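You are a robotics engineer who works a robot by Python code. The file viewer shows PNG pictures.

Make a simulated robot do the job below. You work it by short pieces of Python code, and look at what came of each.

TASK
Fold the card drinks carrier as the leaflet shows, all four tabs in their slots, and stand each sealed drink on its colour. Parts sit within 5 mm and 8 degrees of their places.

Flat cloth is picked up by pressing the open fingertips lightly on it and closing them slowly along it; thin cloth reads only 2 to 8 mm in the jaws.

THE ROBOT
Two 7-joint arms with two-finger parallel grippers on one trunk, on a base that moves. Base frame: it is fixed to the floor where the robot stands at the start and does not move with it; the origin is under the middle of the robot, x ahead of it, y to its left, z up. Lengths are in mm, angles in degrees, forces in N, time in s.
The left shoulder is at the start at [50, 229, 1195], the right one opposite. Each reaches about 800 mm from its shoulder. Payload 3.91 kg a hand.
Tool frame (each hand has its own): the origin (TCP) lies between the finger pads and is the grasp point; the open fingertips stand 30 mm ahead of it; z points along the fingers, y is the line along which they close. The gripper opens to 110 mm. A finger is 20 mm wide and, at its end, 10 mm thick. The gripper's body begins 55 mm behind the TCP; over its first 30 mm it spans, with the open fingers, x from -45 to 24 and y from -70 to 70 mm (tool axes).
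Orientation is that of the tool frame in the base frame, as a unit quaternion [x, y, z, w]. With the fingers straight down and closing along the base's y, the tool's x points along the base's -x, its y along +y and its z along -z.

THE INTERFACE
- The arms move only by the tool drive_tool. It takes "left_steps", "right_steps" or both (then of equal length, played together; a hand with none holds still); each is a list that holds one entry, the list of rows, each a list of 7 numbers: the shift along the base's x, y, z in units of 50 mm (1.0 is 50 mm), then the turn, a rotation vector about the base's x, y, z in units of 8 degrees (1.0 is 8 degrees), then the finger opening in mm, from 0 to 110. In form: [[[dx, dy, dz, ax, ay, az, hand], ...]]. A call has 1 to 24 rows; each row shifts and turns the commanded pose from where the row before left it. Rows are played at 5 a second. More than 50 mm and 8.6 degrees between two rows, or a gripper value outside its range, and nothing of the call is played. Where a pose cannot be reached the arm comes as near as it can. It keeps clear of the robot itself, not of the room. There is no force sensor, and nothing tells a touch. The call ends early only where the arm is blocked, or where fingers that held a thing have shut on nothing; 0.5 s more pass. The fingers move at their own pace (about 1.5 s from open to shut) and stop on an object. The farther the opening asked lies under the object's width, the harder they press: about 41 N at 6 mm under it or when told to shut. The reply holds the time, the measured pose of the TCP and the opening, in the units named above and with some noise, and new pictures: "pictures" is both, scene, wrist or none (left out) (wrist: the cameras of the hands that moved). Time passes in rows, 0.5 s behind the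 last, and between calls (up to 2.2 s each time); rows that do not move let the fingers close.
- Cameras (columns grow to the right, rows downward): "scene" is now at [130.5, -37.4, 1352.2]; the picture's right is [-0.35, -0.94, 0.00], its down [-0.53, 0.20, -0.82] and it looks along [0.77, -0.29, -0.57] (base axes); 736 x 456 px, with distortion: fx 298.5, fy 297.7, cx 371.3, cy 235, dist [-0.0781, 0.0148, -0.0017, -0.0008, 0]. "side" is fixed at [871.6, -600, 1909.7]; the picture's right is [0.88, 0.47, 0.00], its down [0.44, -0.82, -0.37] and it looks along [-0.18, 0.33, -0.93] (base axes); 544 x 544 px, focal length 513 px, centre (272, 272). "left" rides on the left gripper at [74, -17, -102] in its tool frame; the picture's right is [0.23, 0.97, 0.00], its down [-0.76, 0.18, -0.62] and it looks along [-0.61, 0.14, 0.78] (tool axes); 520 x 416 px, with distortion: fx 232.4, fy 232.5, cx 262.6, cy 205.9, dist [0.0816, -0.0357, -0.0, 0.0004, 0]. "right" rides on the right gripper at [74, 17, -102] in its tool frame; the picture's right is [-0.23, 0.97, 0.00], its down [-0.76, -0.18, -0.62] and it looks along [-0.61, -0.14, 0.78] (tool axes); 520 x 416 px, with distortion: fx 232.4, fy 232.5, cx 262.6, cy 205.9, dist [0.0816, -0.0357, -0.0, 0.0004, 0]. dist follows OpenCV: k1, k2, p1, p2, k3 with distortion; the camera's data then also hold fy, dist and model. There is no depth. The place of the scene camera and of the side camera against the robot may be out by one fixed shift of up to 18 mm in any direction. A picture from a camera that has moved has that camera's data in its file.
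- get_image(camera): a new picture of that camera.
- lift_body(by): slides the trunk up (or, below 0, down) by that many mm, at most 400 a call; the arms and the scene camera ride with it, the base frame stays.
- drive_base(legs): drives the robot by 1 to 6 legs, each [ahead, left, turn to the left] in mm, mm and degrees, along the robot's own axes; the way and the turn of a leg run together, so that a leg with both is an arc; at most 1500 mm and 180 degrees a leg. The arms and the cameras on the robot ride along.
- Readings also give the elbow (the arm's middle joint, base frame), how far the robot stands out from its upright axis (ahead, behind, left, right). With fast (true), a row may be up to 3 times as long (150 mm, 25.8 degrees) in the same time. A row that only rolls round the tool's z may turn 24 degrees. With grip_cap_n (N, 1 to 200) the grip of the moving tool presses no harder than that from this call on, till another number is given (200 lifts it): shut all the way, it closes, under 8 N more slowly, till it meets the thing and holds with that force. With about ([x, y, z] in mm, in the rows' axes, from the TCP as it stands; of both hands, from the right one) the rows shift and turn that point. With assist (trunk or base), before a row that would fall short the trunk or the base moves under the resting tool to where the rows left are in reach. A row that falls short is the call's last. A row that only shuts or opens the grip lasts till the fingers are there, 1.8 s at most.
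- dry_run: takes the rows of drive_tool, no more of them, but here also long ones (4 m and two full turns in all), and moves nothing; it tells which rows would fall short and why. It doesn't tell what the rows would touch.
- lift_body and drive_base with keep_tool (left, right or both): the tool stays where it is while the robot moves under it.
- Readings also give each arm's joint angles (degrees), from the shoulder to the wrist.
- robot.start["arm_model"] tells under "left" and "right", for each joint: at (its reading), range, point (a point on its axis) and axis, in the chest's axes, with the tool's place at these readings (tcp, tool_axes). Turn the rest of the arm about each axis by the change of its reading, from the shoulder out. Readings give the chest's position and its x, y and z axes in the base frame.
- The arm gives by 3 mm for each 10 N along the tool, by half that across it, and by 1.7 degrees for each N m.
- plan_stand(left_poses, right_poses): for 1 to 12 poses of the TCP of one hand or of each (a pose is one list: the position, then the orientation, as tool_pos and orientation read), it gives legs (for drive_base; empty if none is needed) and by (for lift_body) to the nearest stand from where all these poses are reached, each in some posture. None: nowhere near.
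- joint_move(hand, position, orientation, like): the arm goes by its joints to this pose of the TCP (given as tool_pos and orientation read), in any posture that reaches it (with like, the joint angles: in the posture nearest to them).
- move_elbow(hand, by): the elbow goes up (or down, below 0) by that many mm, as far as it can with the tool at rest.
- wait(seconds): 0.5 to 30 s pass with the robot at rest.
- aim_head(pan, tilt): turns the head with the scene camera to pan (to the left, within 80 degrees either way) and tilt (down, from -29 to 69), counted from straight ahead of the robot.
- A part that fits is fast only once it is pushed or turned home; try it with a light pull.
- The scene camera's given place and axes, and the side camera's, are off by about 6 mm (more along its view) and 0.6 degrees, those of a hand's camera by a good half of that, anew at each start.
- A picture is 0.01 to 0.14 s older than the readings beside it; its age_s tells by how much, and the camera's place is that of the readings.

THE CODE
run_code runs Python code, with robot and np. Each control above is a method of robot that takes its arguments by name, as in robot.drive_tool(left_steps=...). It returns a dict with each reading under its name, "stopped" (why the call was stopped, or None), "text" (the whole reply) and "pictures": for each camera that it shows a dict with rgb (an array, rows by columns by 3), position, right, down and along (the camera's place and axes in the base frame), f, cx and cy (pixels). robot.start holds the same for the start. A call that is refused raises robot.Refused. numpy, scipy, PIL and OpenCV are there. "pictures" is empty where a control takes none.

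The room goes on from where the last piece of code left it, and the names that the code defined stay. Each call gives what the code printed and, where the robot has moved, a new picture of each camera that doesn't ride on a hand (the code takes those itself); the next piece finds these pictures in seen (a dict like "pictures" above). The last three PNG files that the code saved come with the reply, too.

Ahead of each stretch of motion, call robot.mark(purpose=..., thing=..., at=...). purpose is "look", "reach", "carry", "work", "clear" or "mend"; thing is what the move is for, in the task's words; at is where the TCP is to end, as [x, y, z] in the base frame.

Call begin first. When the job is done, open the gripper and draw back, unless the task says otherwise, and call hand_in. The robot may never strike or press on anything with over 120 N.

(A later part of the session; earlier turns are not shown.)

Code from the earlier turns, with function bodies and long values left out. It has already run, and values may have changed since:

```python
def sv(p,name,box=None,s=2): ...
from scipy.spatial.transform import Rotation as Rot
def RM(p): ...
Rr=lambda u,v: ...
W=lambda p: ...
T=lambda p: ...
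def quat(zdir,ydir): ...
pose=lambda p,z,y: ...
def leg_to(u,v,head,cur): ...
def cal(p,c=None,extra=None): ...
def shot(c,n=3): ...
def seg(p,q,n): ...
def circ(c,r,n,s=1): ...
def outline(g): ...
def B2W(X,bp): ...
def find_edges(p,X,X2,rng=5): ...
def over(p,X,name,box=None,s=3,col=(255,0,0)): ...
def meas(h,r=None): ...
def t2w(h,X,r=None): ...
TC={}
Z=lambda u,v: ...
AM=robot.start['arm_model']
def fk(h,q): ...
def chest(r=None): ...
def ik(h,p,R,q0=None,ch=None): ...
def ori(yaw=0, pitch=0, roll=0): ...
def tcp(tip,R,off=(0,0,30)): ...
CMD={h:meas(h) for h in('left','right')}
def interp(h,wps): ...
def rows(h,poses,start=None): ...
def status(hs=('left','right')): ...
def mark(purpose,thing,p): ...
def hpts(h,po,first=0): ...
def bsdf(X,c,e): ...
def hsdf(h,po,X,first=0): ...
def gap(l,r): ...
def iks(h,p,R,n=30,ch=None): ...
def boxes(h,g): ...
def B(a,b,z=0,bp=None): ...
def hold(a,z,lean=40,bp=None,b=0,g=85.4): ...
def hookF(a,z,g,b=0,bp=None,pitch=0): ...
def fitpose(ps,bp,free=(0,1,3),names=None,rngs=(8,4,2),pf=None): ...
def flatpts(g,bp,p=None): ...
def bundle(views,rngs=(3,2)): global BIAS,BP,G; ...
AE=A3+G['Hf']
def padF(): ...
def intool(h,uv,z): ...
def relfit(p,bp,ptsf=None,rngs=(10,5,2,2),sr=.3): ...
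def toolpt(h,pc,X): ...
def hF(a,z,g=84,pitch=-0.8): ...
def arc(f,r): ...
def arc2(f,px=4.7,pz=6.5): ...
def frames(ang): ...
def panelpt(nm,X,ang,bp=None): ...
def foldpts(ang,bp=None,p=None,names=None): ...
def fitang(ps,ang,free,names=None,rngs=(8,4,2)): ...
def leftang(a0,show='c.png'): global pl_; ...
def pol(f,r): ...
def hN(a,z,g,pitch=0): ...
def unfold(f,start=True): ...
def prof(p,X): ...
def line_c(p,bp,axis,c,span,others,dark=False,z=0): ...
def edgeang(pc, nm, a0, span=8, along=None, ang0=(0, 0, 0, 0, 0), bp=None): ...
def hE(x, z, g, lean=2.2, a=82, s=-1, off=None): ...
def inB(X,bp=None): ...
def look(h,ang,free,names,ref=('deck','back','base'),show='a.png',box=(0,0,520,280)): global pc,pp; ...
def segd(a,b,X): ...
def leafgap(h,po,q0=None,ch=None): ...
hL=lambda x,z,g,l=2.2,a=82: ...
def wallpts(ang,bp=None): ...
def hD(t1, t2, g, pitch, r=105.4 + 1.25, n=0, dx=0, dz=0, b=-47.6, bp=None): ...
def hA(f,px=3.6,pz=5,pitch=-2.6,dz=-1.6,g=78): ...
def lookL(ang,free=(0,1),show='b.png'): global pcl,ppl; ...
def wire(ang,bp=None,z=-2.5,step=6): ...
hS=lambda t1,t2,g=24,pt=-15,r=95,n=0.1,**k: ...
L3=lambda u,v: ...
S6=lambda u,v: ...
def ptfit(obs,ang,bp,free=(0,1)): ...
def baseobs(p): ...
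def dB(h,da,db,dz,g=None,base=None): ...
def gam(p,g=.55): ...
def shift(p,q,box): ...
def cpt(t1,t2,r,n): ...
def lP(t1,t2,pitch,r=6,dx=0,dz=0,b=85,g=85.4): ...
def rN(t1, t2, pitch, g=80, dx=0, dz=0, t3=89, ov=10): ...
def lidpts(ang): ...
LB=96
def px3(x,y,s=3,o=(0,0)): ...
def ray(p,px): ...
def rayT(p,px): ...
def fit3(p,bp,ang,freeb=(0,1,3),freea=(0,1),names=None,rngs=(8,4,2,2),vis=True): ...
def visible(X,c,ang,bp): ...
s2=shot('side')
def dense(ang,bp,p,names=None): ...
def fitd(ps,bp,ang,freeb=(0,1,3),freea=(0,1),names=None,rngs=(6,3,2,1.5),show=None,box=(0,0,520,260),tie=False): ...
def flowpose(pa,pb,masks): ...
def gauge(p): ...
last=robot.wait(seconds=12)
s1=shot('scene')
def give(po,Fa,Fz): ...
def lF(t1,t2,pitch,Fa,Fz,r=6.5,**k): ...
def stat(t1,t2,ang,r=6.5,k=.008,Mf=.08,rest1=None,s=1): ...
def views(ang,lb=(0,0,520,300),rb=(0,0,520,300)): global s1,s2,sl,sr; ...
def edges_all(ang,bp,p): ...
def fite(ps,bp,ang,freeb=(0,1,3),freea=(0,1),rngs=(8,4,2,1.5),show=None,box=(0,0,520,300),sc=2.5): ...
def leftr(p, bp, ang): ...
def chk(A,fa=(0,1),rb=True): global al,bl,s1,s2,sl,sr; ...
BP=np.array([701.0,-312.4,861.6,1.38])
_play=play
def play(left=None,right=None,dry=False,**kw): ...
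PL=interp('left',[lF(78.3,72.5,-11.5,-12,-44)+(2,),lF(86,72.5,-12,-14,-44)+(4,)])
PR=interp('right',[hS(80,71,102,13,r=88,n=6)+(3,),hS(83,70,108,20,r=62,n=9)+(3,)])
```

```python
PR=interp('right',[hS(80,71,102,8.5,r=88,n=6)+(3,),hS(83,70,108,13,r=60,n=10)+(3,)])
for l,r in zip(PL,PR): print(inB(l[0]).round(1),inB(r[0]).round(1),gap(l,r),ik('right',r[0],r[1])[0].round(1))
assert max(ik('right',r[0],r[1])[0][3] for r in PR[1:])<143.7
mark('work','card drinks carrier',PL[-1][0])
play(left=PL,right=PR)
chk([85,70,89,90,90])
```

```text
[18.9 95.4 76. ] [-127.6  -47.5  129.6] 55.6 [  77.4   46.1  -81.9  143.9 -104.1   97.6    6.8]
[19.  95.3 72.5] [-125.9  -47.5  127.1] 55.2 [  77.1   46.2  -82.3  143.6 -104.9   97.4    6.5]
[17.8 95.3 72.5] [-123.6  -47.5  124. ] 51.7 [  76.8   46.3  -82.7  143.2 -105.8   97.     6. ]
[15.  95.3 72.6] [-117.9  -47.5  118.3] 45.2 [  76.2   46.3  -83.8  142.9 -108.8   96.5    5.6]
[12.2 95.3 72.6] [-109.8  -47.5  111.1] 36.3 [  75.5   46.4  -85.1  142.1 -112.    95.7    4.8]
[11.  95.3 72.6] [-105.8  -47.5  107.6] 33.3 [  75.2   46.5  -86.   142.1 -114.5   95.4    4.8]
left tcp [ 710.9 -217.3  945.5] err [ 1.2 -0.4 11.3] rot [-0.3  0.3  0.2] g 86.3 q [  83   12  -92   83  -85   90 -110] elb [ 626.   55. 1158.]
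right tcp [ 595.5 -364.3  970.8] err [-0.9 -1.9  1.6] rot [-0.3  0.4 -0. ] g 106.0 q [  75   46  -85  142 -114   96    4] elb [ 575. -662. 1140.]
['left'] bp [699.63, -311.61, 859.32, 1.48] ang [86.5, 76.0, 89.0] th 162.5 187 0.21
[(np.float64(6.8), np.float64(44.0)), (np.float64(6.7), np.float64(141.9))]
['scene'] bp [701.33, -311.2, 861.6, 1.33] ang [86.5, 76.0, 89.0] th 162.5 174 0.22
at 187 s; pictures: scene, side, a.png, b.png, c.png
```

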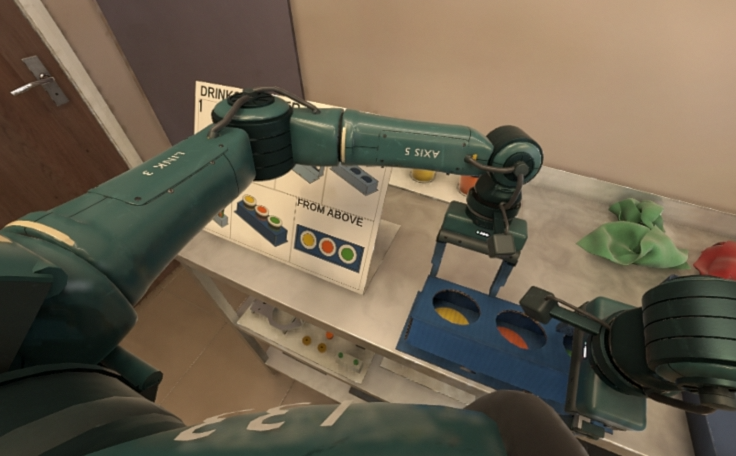

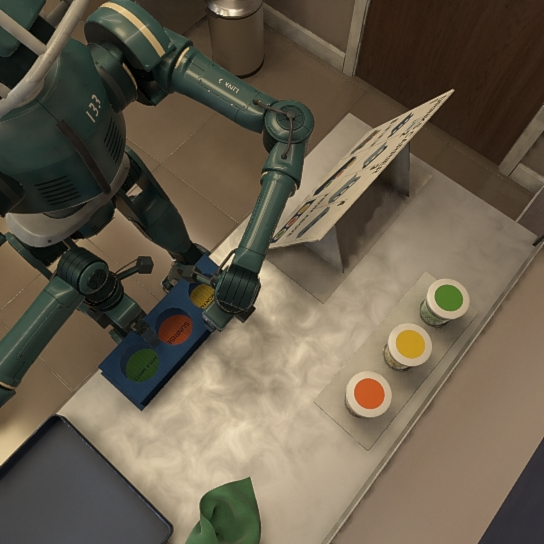

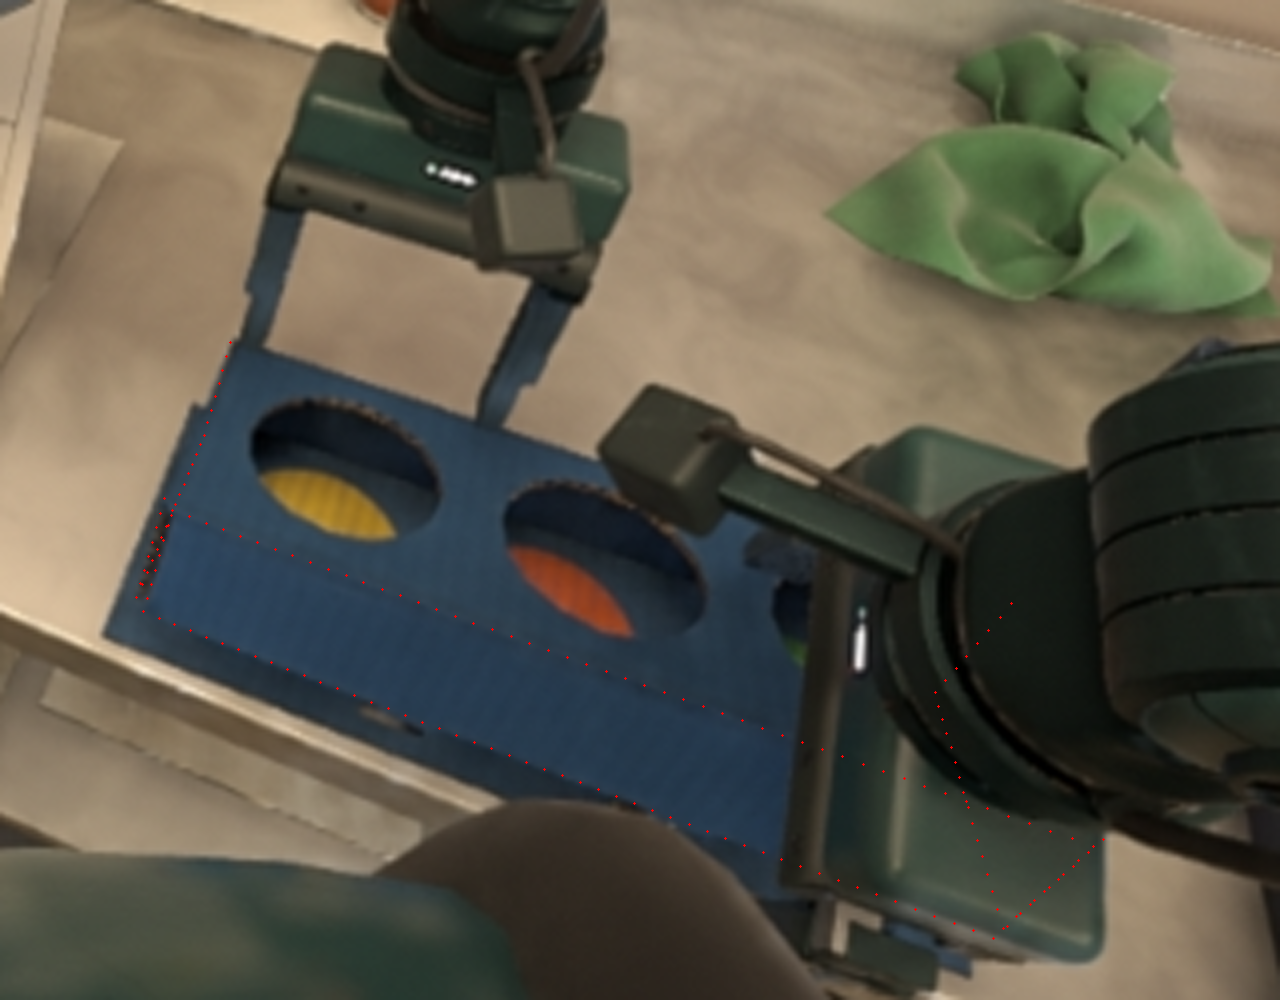

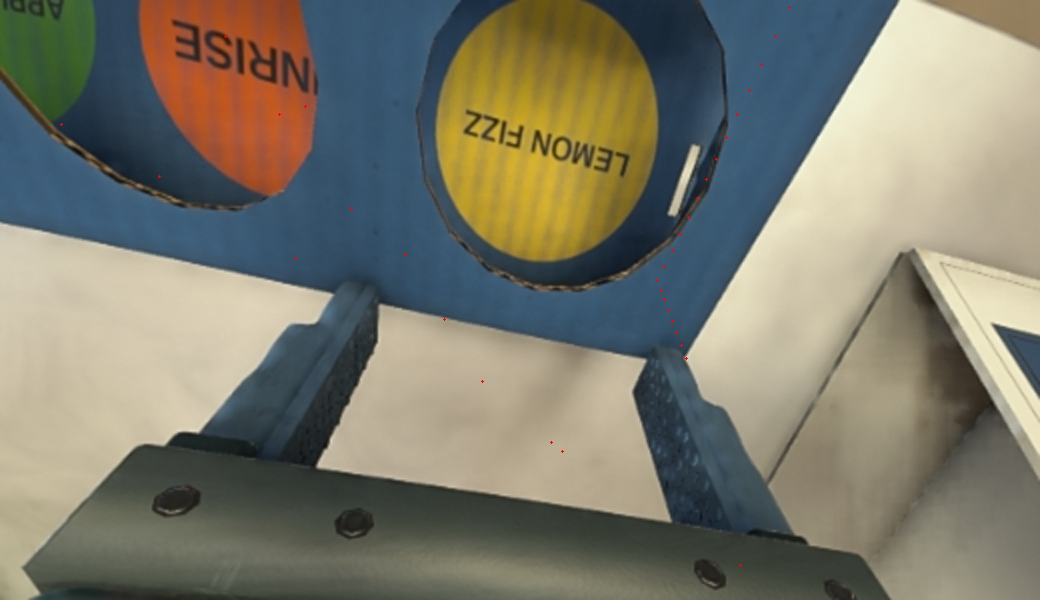

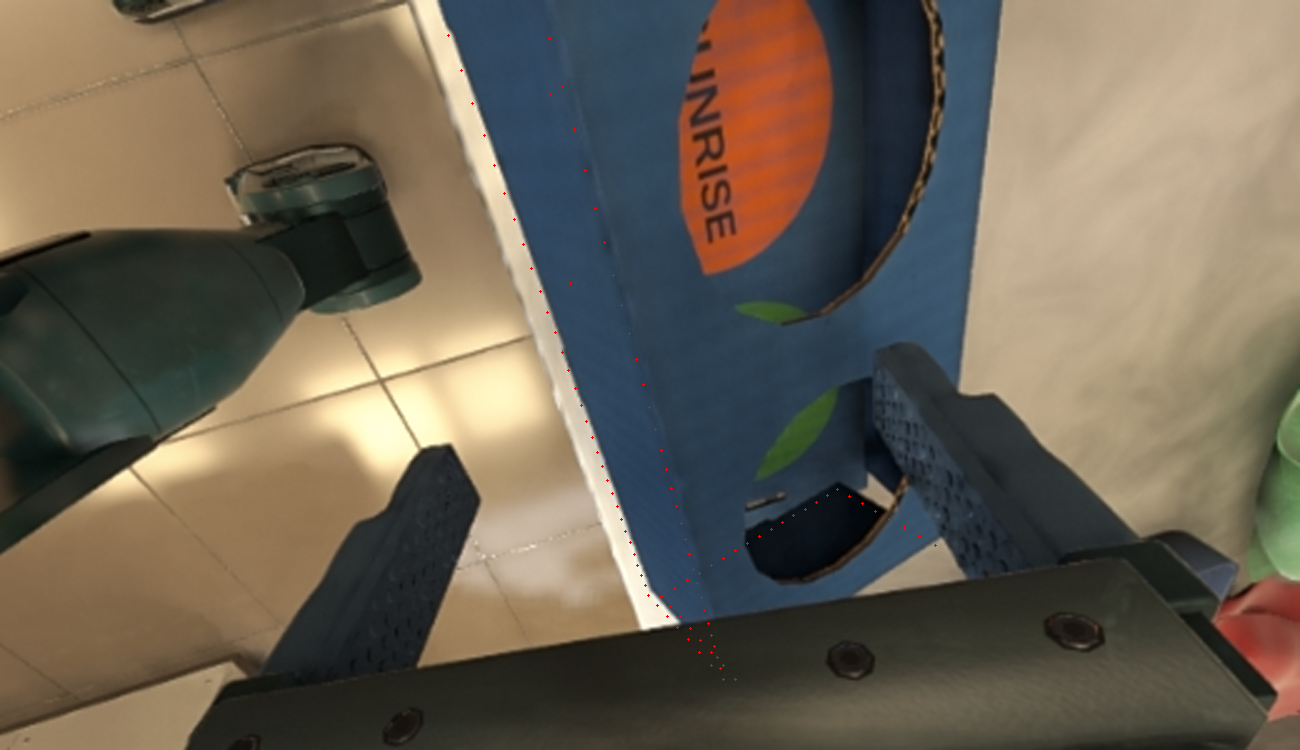

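```python
p,R,g=CMD['left'];CMD['left']=(p+[-1.8,0,-1.0],Rot.from_euler('y',.35,degrees=True)*R,g)
p,R,g=CMD['right'];CMD['right']=(p+[-.3,-.9,1.0],Rot.from_euler('xy',[-.2,.3],degrees=True)*R,g)
BP=np.array([700.6,-312.2,861.6,1.4])
def rF(t1,t2,pt,dx=4.5,dz=0,ov=11,Fa=0,Fz=0): return give(rN(t1,t2,pt,g=107,dx=dx,dz=dz+2,ov=ov),Fa,Fz)[:2]+(108,)
l0=lF(86.5,76,-12.3,-10,-34)
PR=interp('right',[rF(86.5,76,21,dx=-11,dz=9)+(3,),rF(86.5,76,25)+(3,)]);PL=interp('left',[l0+(6,)]);AA=[(86.5,76)]*6
for s in np.linspace(0,1,8)[1:]:
    e=s*s*(3-2*s);t1=86.5+6.5*e*e;th=162.5-22.5*e;t2=th-t1
    PL.append(lF(t1,t2,-12.3-e,-10-2*e,-34));PR.append(rF(t1,t2,25-4*e,Fa=2*e,Fz=3*e));AA.append((t1,t2))
for l,r,a in zip(PL,PR,AA):
    X=lidpts(list(a)+[89,90,90]);D=panelpt('deck',[[x,b,-2.5] for x in np.linspace(56,160,40) for b in(-55,-47,-40)],list(a)+[89,90,90])
    print(np.round(a),inB(l[0]).round(1),inB(r[0]).round(1),gap(l,r),ik('right',r[0],r[1])[0].round(1),round(hsdf('right',r,X).min(),1),round(hsdf('right',r,D).min(),1))
play(left=PL,right=PR,dry=True)
```

```text
[86. 76.] [ 9.7 95.2 71.9] [-102.2  -48.2  102.3] 32.6 [  74.2   46.2  -87.   142.5 -118.6   95.6    5.3] 19.0 17.5
[86. 76.] [10.1 95.2 72.6] [-94.8 -47.7  89.8] 27.8 [  72.7   46.1  -89.4  142.  -124.7   94.5    5.3] 12.2 10.8
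[86. 76.] [10.5 95.3 73.4] [-88.  -47.3  81.2] 26.6 [  71.6   46.1  -91.3  141.6 -130.1   93.7    5.6] 9.2 7.7
[86. 76.] [11.  95.3 74.3] [-82.5 -47.3  78.1] 25.4 [  71.3   46.   -92.   141.  -132.3   93.2    5.4] 7.2 7.8
[86. 76.] [11.3 95.3 74.9] [-77.5 -47.2  75.9] 24.5 [  71.1   46.   -92.6  140.6 -134.3   92.8    5.3] 2.9 8.6
[86. 76.] [11.5 95.3 75.2] [-75.3 -47.3  75.1] 25.4 [  70.9   45.9  -93.2  140.7 -136.3   92.9    5.6] 0.7 9.8
[87. 75.] [11.5 95.3 75.3] [-75.6 -47.3  77.5] 24.5 [  71.2   46.   -92.9  140.8 -135.5   93.1    5.5] 0.7 11.3
[87. 71.] [11.5 95.3 75.6] [-76.2 -47.3  84. ] 22.2 [  72.    46.   -91.9  141.1 -133.3   93.5    5.3] 0.6 15.3
[88. 66.] [11.1 95.3 76. ] [-76.8 -47.3  92.8] 21.0 [  73.1   46.   -90.4  141.4 -130.3   94.2    5. ] 0.5 20.4
[89. 60.] [10.1 95.3 76.4] [-77.3 -47.3 102.4] 21.4 [  74.4   46.   -88.9  141.6 -127.    94.9    4.7] 0.4 25.6
[91. 54.] [ 8.7 95.3 76.7] [-77.4 -47.3 111.2] 21.2 [  75.5   46.   -87.4  141.6 -124.    95.5    4.4] 0.3 30.1
[92. 49.] [ 7.5 95.3 76.9] [-77.4 -47.3 117.5] 20.7 [  76.4   46.   -86.4  141.5 -121.8   95.9    4.1] 0.2 33.1
[93. 47.] [ 6.9 95.3 76.9] [-77.4 -47.3 119.9] 20.4 [  76.7   46.   -86.   141.5 -121.    96.     4. ] 0.1 34.3
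every row is in reach
at 187 s; pictures: scene, side
```

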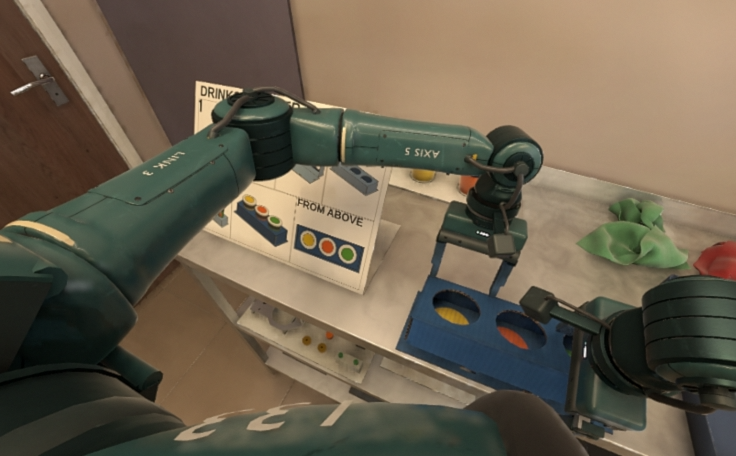

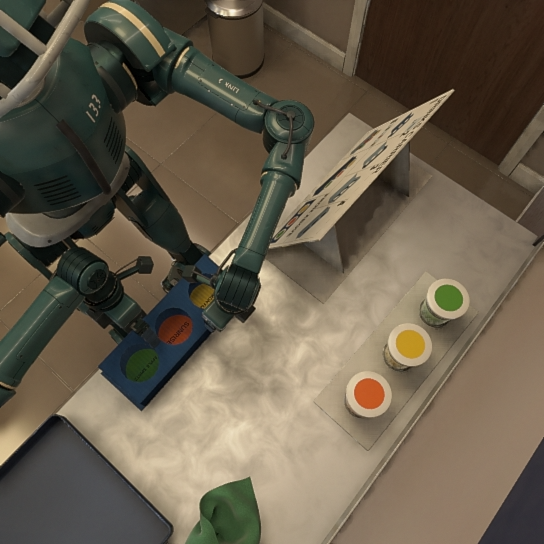

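```python
mark('reach','card drinks carrier',PR[5][0])
play(left=PL[:6],right=PR[:6])
chk([86.5,75,89,90,90])
```

```text
left tcp [ 712.2 -217.   946.1] err [ 2.4 -0.3  9.3] rot [-0.3  0.   0.2] g 86.3 q [  83   12  -92   83  -85   90 -110] elb [ 626.   55. 1158.]
right tcp [ 626.2 -361.2  935.1] err [-0.2  0.1 -1.6] rot [ 0.1  0.1 -0.1] g 106.0 q [  70   46  -93  141 -136   93    6] elb [ 568. -660. 1116.]
['left'] bp [699.16, -314.32, 860.04, 1.39] ang [84.8, 76.0, 89.0] th 160.76 185 0.2
[(np.float64(6.8), np.float64(43.9)), (np.float64(6.8), np.float64(141.9))]
['scene'] bp [701.25, -311.2, 861.6, 1.26] ang [84.8, 76.0, 89.0] th 160.76 169 0.24
at 188 s; pictures: scene, side, a.png, b.png, c.png
```

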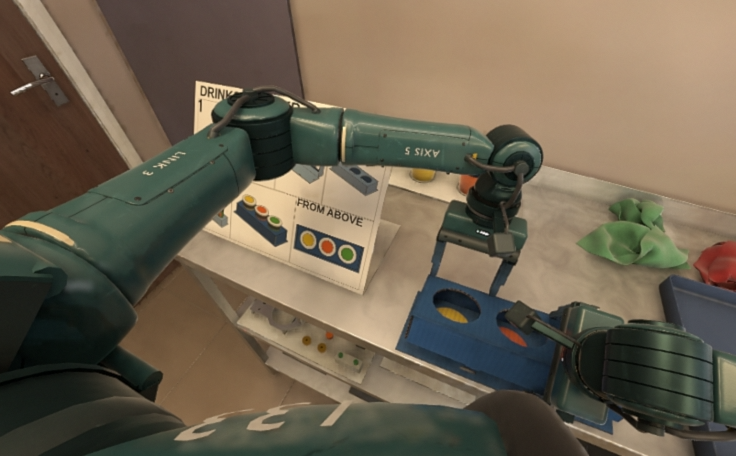

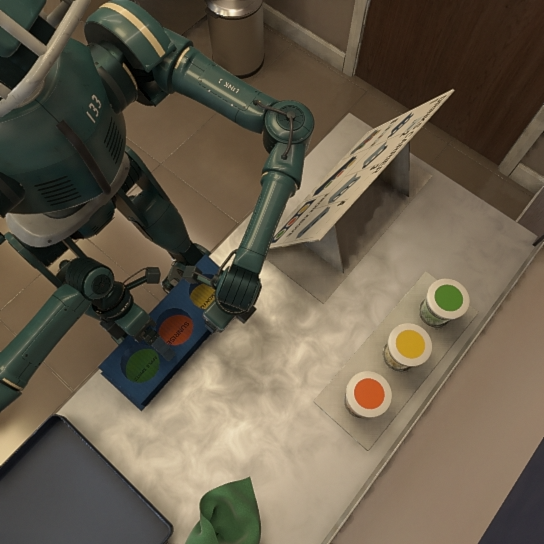

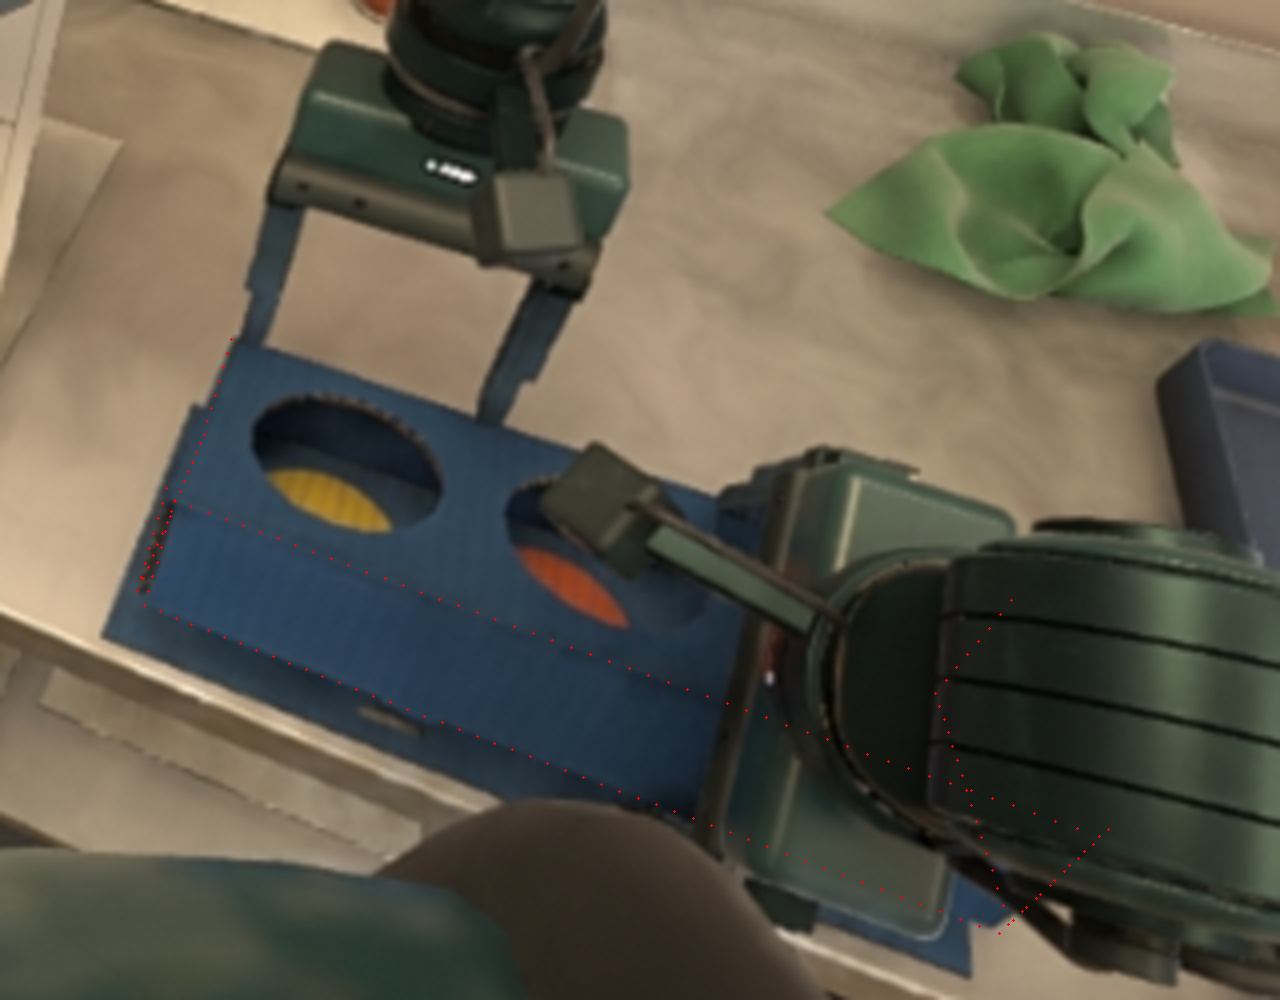

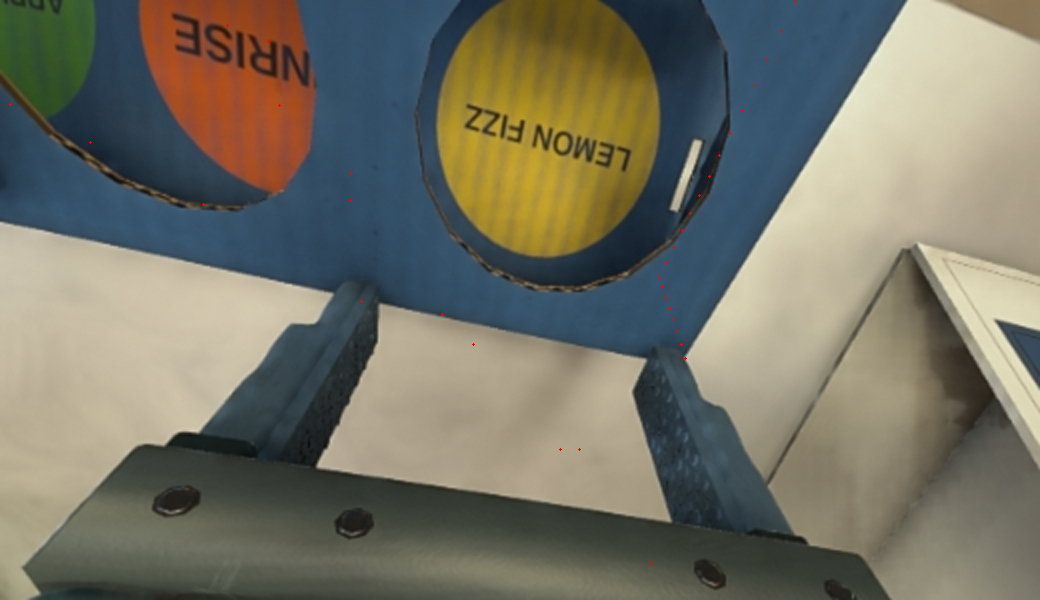

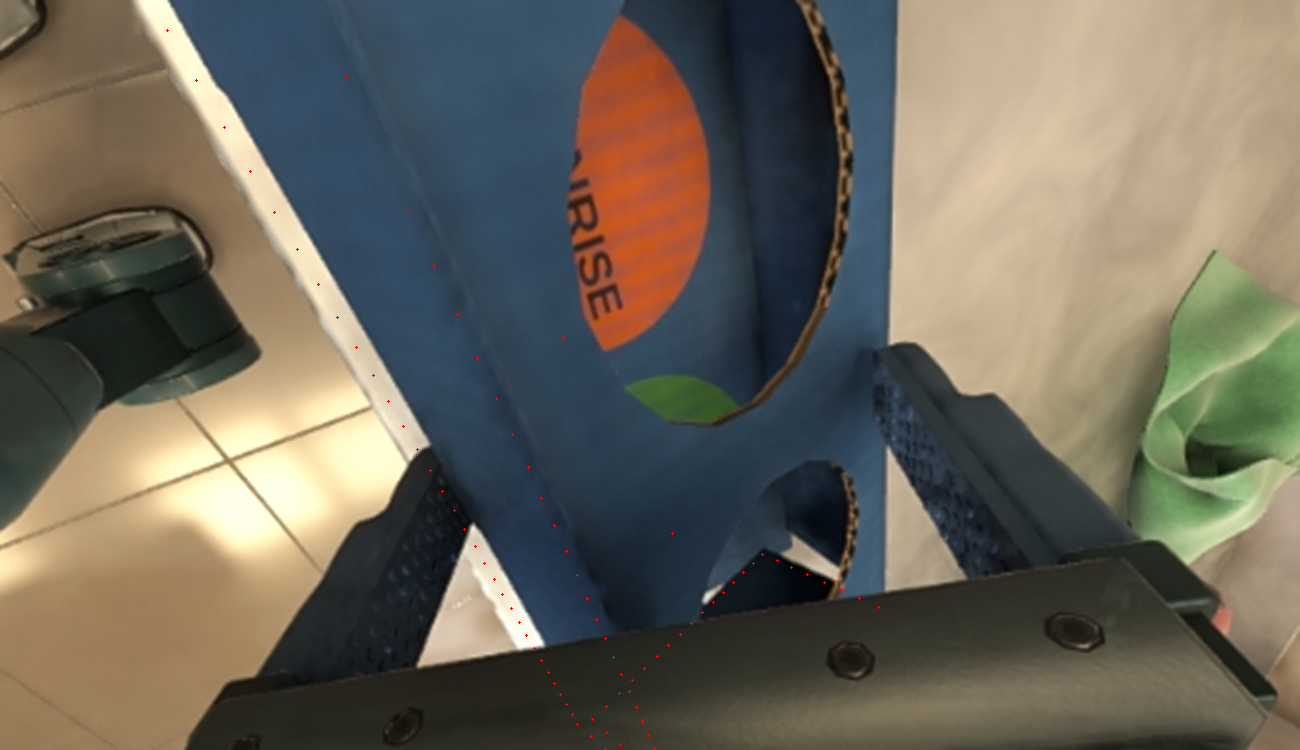

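```python
def tabtool(A,fa=(1,2),show=True):
    pk=cal(sr);b,a=fite(pk,BP+[-2,0,0,0],A,(0,1,2,3),fa,rngs=(8,4,2,1.5),show='b.png' if show else None)
    for X in([AE+2.3,-47.6,-2.5],[AE+2.3,-47.6,0]):
        P=W(panelpt('front',[X],a,b))[0];t=cal(TC['right']);print('tab in tool',(t['position']+((P-pk['position'])@RM(pk).T)@RM(t)).round(1))
    return b,a
br,ar=tabtool([84.8,76,92,90,90])
t=cal(TC['right'])
for q in((432,448),(472,522),(873,350),(873,415)):
    o,d=ray(t,px3(*q,s=2.5));print([(o+d*(z-o[2])/d[2]).round(1).tolist() for z in(30.7,)])
im=(255*(sr['rgb']/255)**.55).astype('u1');sv(im,'a.png',(120,140,260,260),9)
```

```text
['right'] bp [700.79, -314.64, 859.45, 1.48] ang [84.8, 77.4, 88.8] th 162.22 179 0.2
tab in tool [ -1.2 -53.9  21.3]
tab in tool [ -1.2 -52.1  23. ]
[[8.8, -58.9, 30.7]]
[[-16.7, -59.6, 30.7]]
[[9.3, 53.2, 30.7]]
[[-8.1, 53.2, 30.7]]
at 188 s; pictures: b.png, a.png
```

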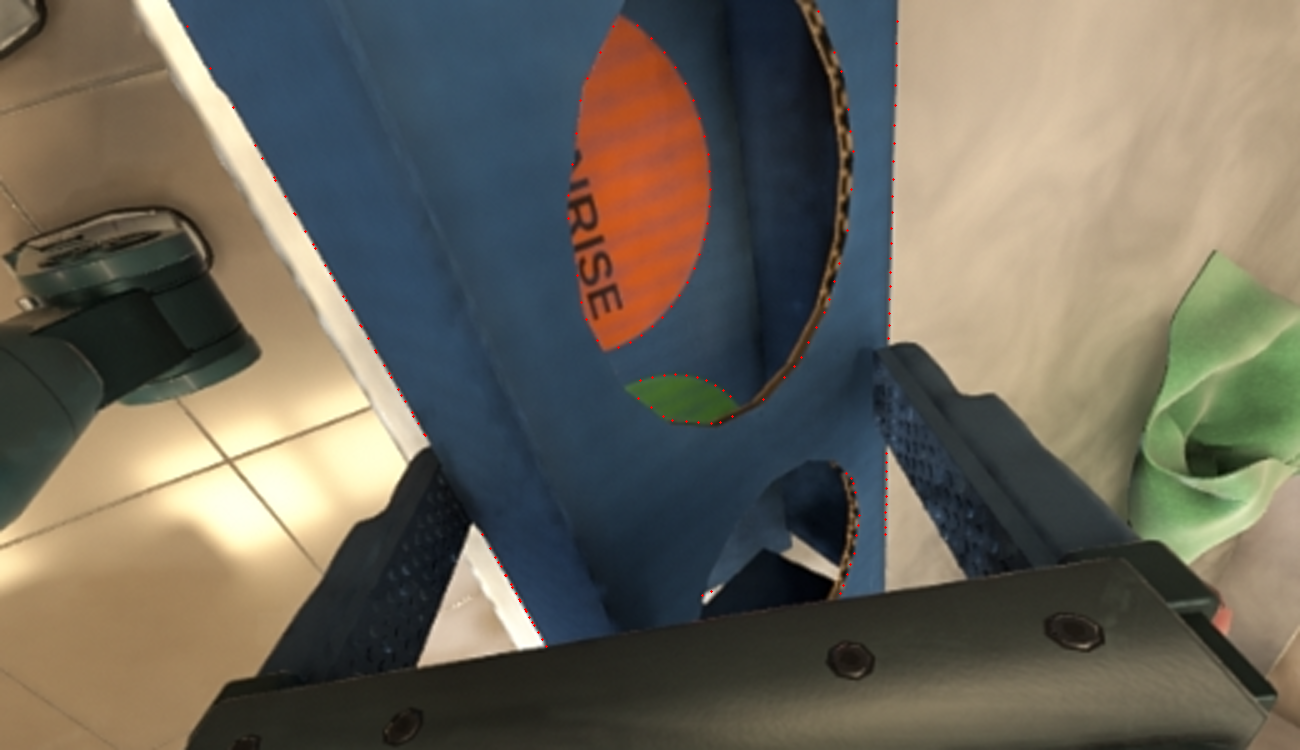

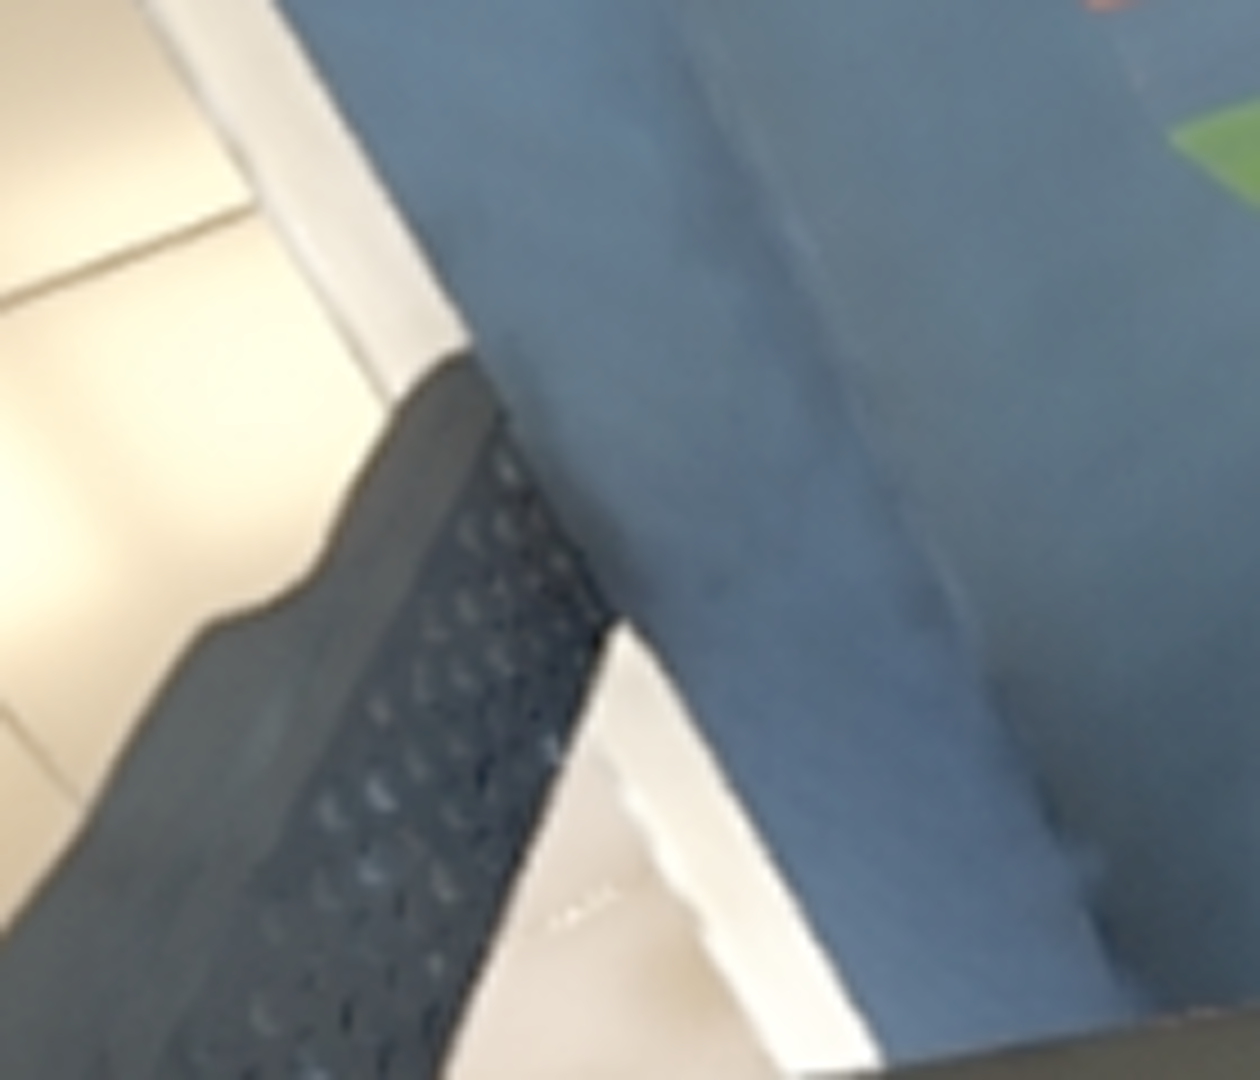

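```python
def lF(t1,t2,pitch,Fa,Fz,r=6.8,dx=-1.4,**k): return give(lP(t1,t2,pitch,r=r,b=LB,dx=dx,**k),Fa,Fz)
PL=[];PR=[]
for s in np.linspace(0,1,8)[1:]:
    e=s*s*(3-2*s);t1=85.5+7.5*e*e;th=162-22*e;t2=th-t1
    PL.append(lF(t1,t2,-12.3-e,-10-2*e,-34));PR.append(rF(t1,t2,25-4*e,dx=5.5-e,Fa=2*e,Fz=3*e))
mark('work','card drinks carrier',PR[-1][0])
play(left=PL,right=PR)
chk([93,47,89,90,90]);br,ar=tabtool(al,show=False)
```

```text
left tcp [ 707.6 -218.8  948.7] err [ 4.  -2.1 10. ] rot [-0.1 -0.2  0.3] g 86.3 q [  83   12  -92   84  -84   90 -110] elb [ 628.   54. 1155.]
right tcp [ 623.5 -361.6  981.4] err [-0.9 -0.2 -0.1] rot [ 0.  -0.   0.1] g 106.5 q [  77   46  -86  142 -121   96    4] elb [ 576. -661. 1144.]
['left'] bp [700.55, -312.39, 859.61, 1.41] ang [91.3, 48.5, 89.0] th 139.75 211 0.22
[(np.float64(7.1), np.float64(44.1)), (np.float64(7.1), np.float64(141.7))]
['scene'] bp [701.48, -311.39, 861.6, 1.18] ang [91.3, 48.5, 89.0] th 139.75 194 0.23
['right'] bp [700.56, -313.81, 861.36, 1.48] ang [91.3, 49.0, 92.1] th 140.34 172 0.07
tab in tool [  0.3 -53.4  25.8]
tab in tool [  0.3 -52.1  28. ]
at 190 s; pictures: scene, side, a.png, b.png, c.png
```

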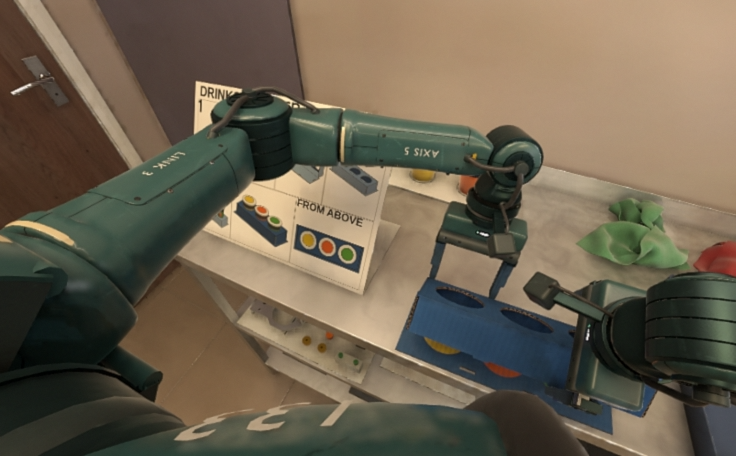

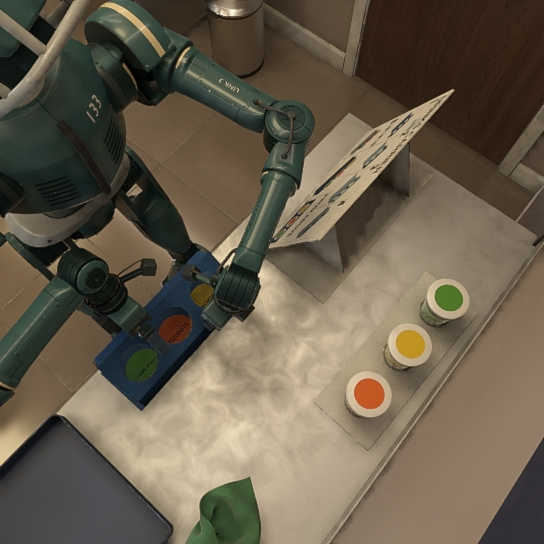

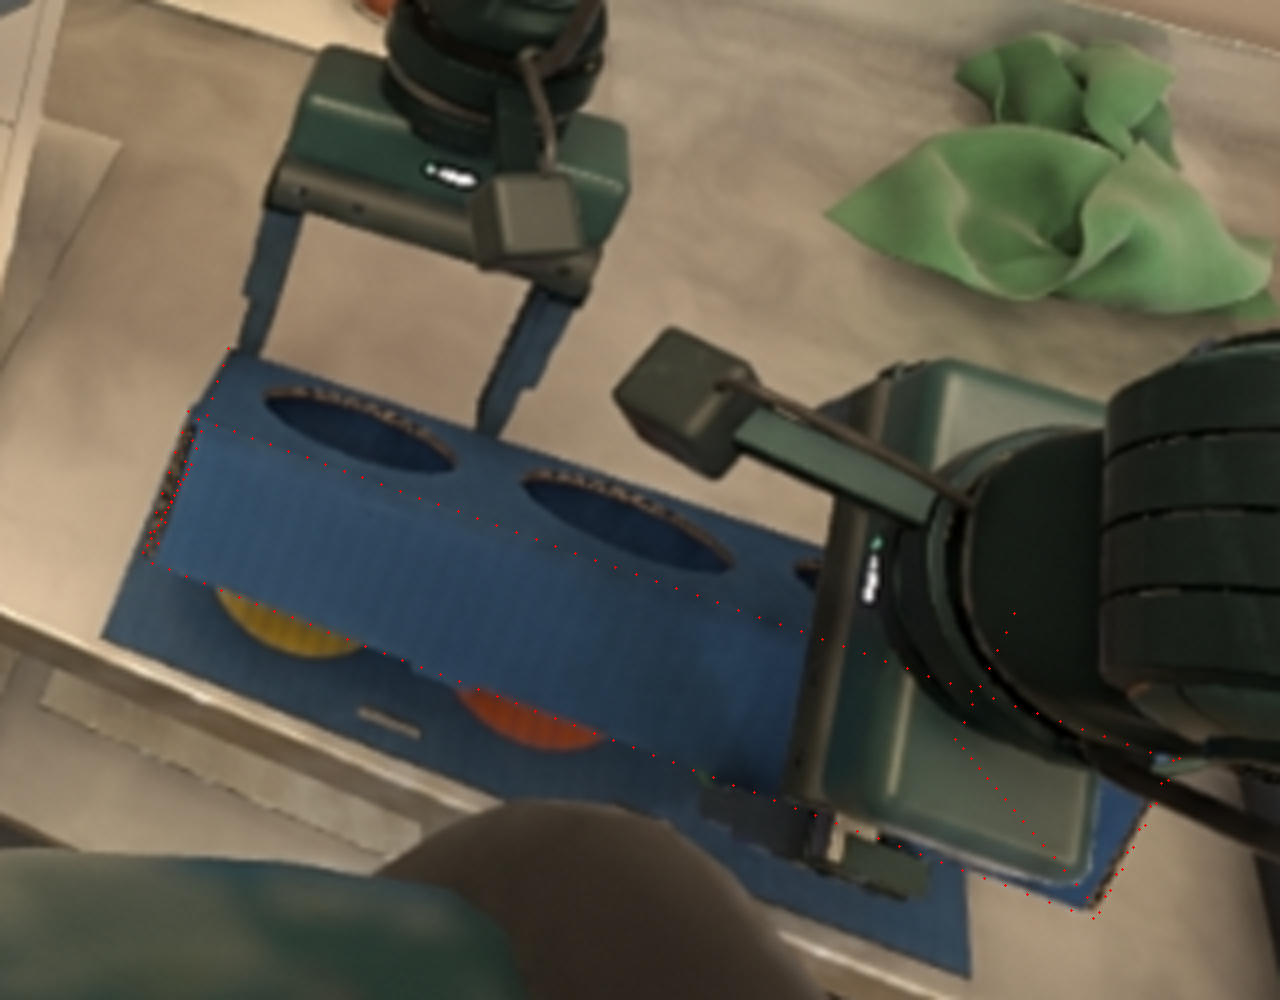

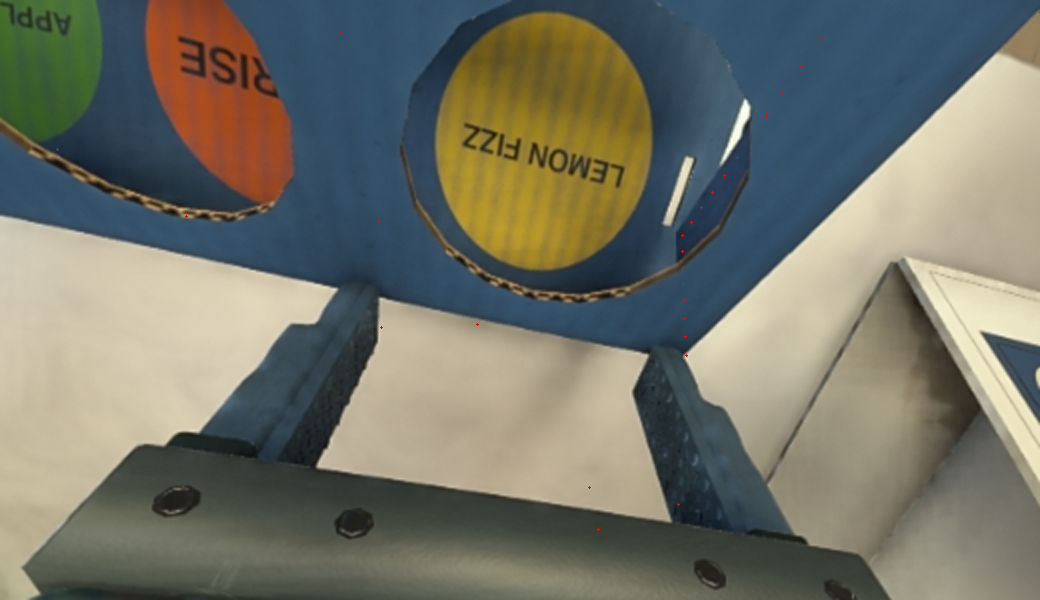

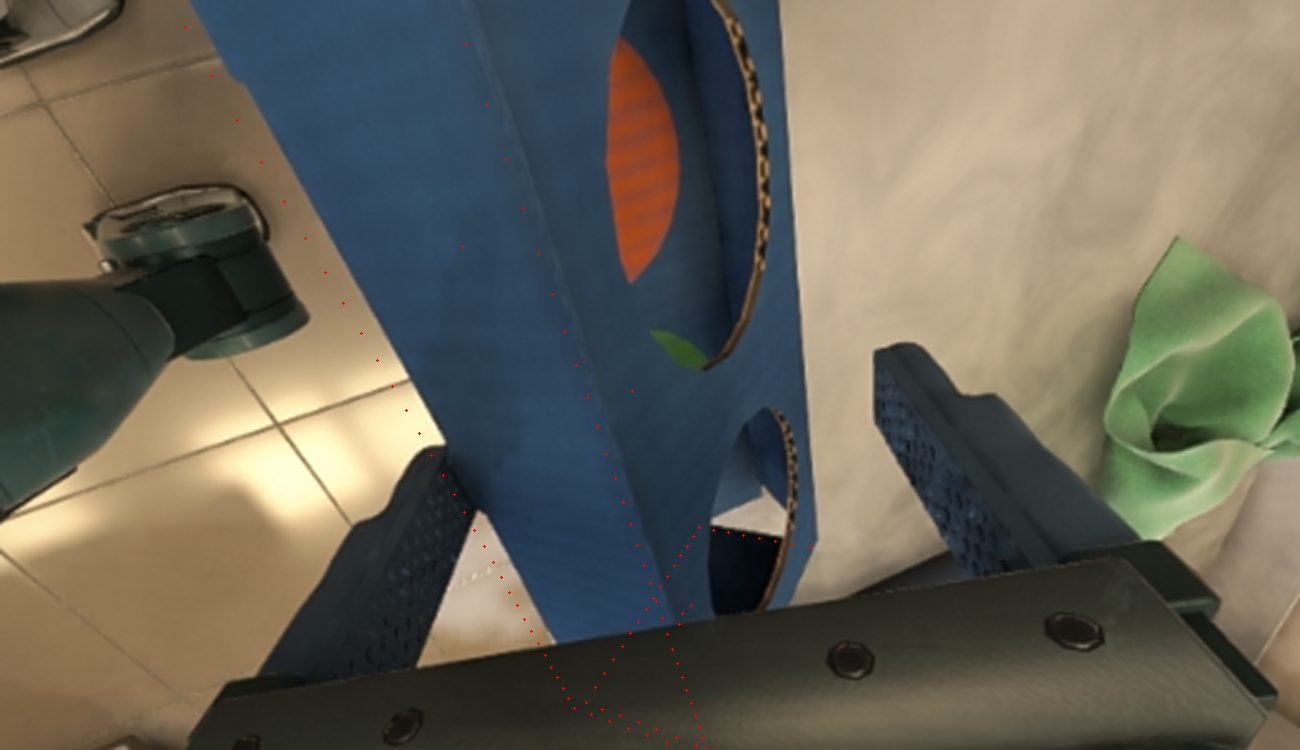

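```python
def rT(t1,t2,pt,t3=91,zt=25.8,F=0):
    P=panelpt('front',[[AE+2.3,-47.6,-2.5]],[t1,t2,t3,90,90])[0];R=ori(-90+BP[3],pt);th=np.radians(t1+t2)
    return give((tcp(P,R,(0,-53.2,zt))+ORT,R,108),F*np.sin(th),-F*np.cos(th))
ORT=np.zeros(3);ORT=CMD['right'][0]-rT(91.3,48.9,21,92.1,F=2.5)[0];print(ORT)
def lF(t1,t2,pitch,Fa,Fz,r=7,dx=-2.6,**k): return give(lP(t1,t2,pitch,r=r,b=LB,dx=dx,**k),Fa,Fz)
print(CMD['left'][0]-lF(91.3,48.7,-13.3,-13,-34)[0])
#   t1  t2  lpitch Fa Fz rpitch FR t3
KF=np.array([[91.3,48.9,-13.3,-13,-34,21,2.5,92.1],[100,35,-14,-13,-32,19.5,3.5,91.5],[115,15,-15,-14,-30,17,5,91],[130,-4,-15,-14,-29,14.5,6.5,91],[140,-17,-15,-15,-29,13,7.5,91],[150,-33,-15,-17,-30,12,9,91],[156,-45,-15,-19,-30,12,10,91]])
def kf(t1):
    k=[np.interp(t1,KF[:,0],KF[:,i]) for i in range(8)];return lF(k[0],k[1],k[2],k[3],k[4]),rT(k[0],k[1],k[5],k[7],F=k[6]),k
for t1 in (91.3,95,100,107,115,122,130,135,140,145,150,156):
    l,r,k=kf(t1);X=lidpts([k[0],k[1],91,90,90])
    print(t1,inB(l[0]).round(1),inB(r[0]).round(1),gap(l,r),ik('right',r[0],r[1])[0][3].round(1),round(hsdf('right',r,X,2).min(),1),round(hsdf('left',l,X,4).min(),1),leafgap('left',l)['fore'])
```

```text
[-0.9 -0.1 -1.6]
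[-0.  -0.  -0.2]
91.3 [ 5.3 95.3 77.3] [-77.4 -47.3 119.9] 18.9 141.5 34.8 60.0 104
95 [ 2.1 95.3 77.4] [-79.5 -47.3 124. ] 18.4 141.6 36.6 58.6 105
100 [-2.2 95.3 77.2] [-82.1 -47.3 129. ] 17.6 141.8 38.3 56.6 106
107 [-8.3 95.3 75.9] [-86.3 -47.4 131.5] 16.8 141.9 39.5 55.0 107
115 [-15.1  95.3  73.5] [-90.5 -47.4 133.2] 16.9 142.0 40.9 52.8 108
122 [-20.8  95.3  70.6] [-93.9 -47.4 132.8] 17.3 142.0 41.7 50.9 110
130 [-26.7  95.3  66.3] [-97.2 -47.4 131.3] 18.5 141.8 42.7 48.7 111
135 [-30.2  95.3  63.2] [-98.7 -47.4 130.3] 19.6 141.6 43.5 47.0 112
140 [-33.4  95.3  59.7] [-99.8 -47.5 129. ] 20.8 141.4 44.0 45.3 112
145 [-36.2  95.3  55.8] [-99.  -47.5 130.2] 24.5 140.9 45.7 41.7 112
150 [-38.7  95.3  51.8] [-97.6 -47.5 130.9] 28.1 140.4 47.6 37.9 112
156 [-41.1  95.3  46.8] [-92.2 -47.5 135.4] 35.5 139.4 50.6 29.7 111
at 190 s; pictures: none, as the robot has not moved
```

```python
def seq(a,b,n):
    s=np.linspace(0,1,n+1)[1:];e=.6*s*s*(3-2*s)+.4*s;o=[kf(a+(b-a)*x) for x in e];return [x[0] for x in o],[x[1] for x in o]
PL,PR=seq(91.3,125,10)
mark('work','card drinks carrier',PL[-1][0])
play(left=PL,right=PR)
chk([124,3,91,90,90]);br,ar=tabtool(al,show=False)
```

```text
left tcp [ 677.7 -218.3  936.4] err [ 2.5 -0.8  5.7] rot [-0.1 -0.2  0.4] g 86.3 q [  81   14  -93   89  -84   89 -105] elb [ 623.   60. 1147.]
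right tcp [ 606.7 -360.8  994.2] err [0.2 1.2 0.2] rot [0.1 0.1 0.1] g 106.5 q [  78   46  -83  142 -111   97    4] elb [ 577. -661. 1150.]
['left'] bp [701.42, -313.94, 859.38, 1.62] ang [128.1, -2.9, 91.0] th 125.18 143 0.24
[(np.float64(6.1), np.float64(44.1)), (np.float64(6.1), np.float64(141.8))]
['scene'] bp [701.76, -309.55, 861.6, 1.52] ang [128.1, -2.9, 91.0] th 125.18 146 0.49
['right'] bp [700.35, -313.3, 860.5, 1.69] ang [128.1, -2.5, 94.7] th 125.61 141 0.26
tab in tool [ -1.  -53.4  28.9]
tab in tool [ -1.  -52.3  31.1]
at 192 s; pictures: scene, side, a.png, b.png, c.png
```

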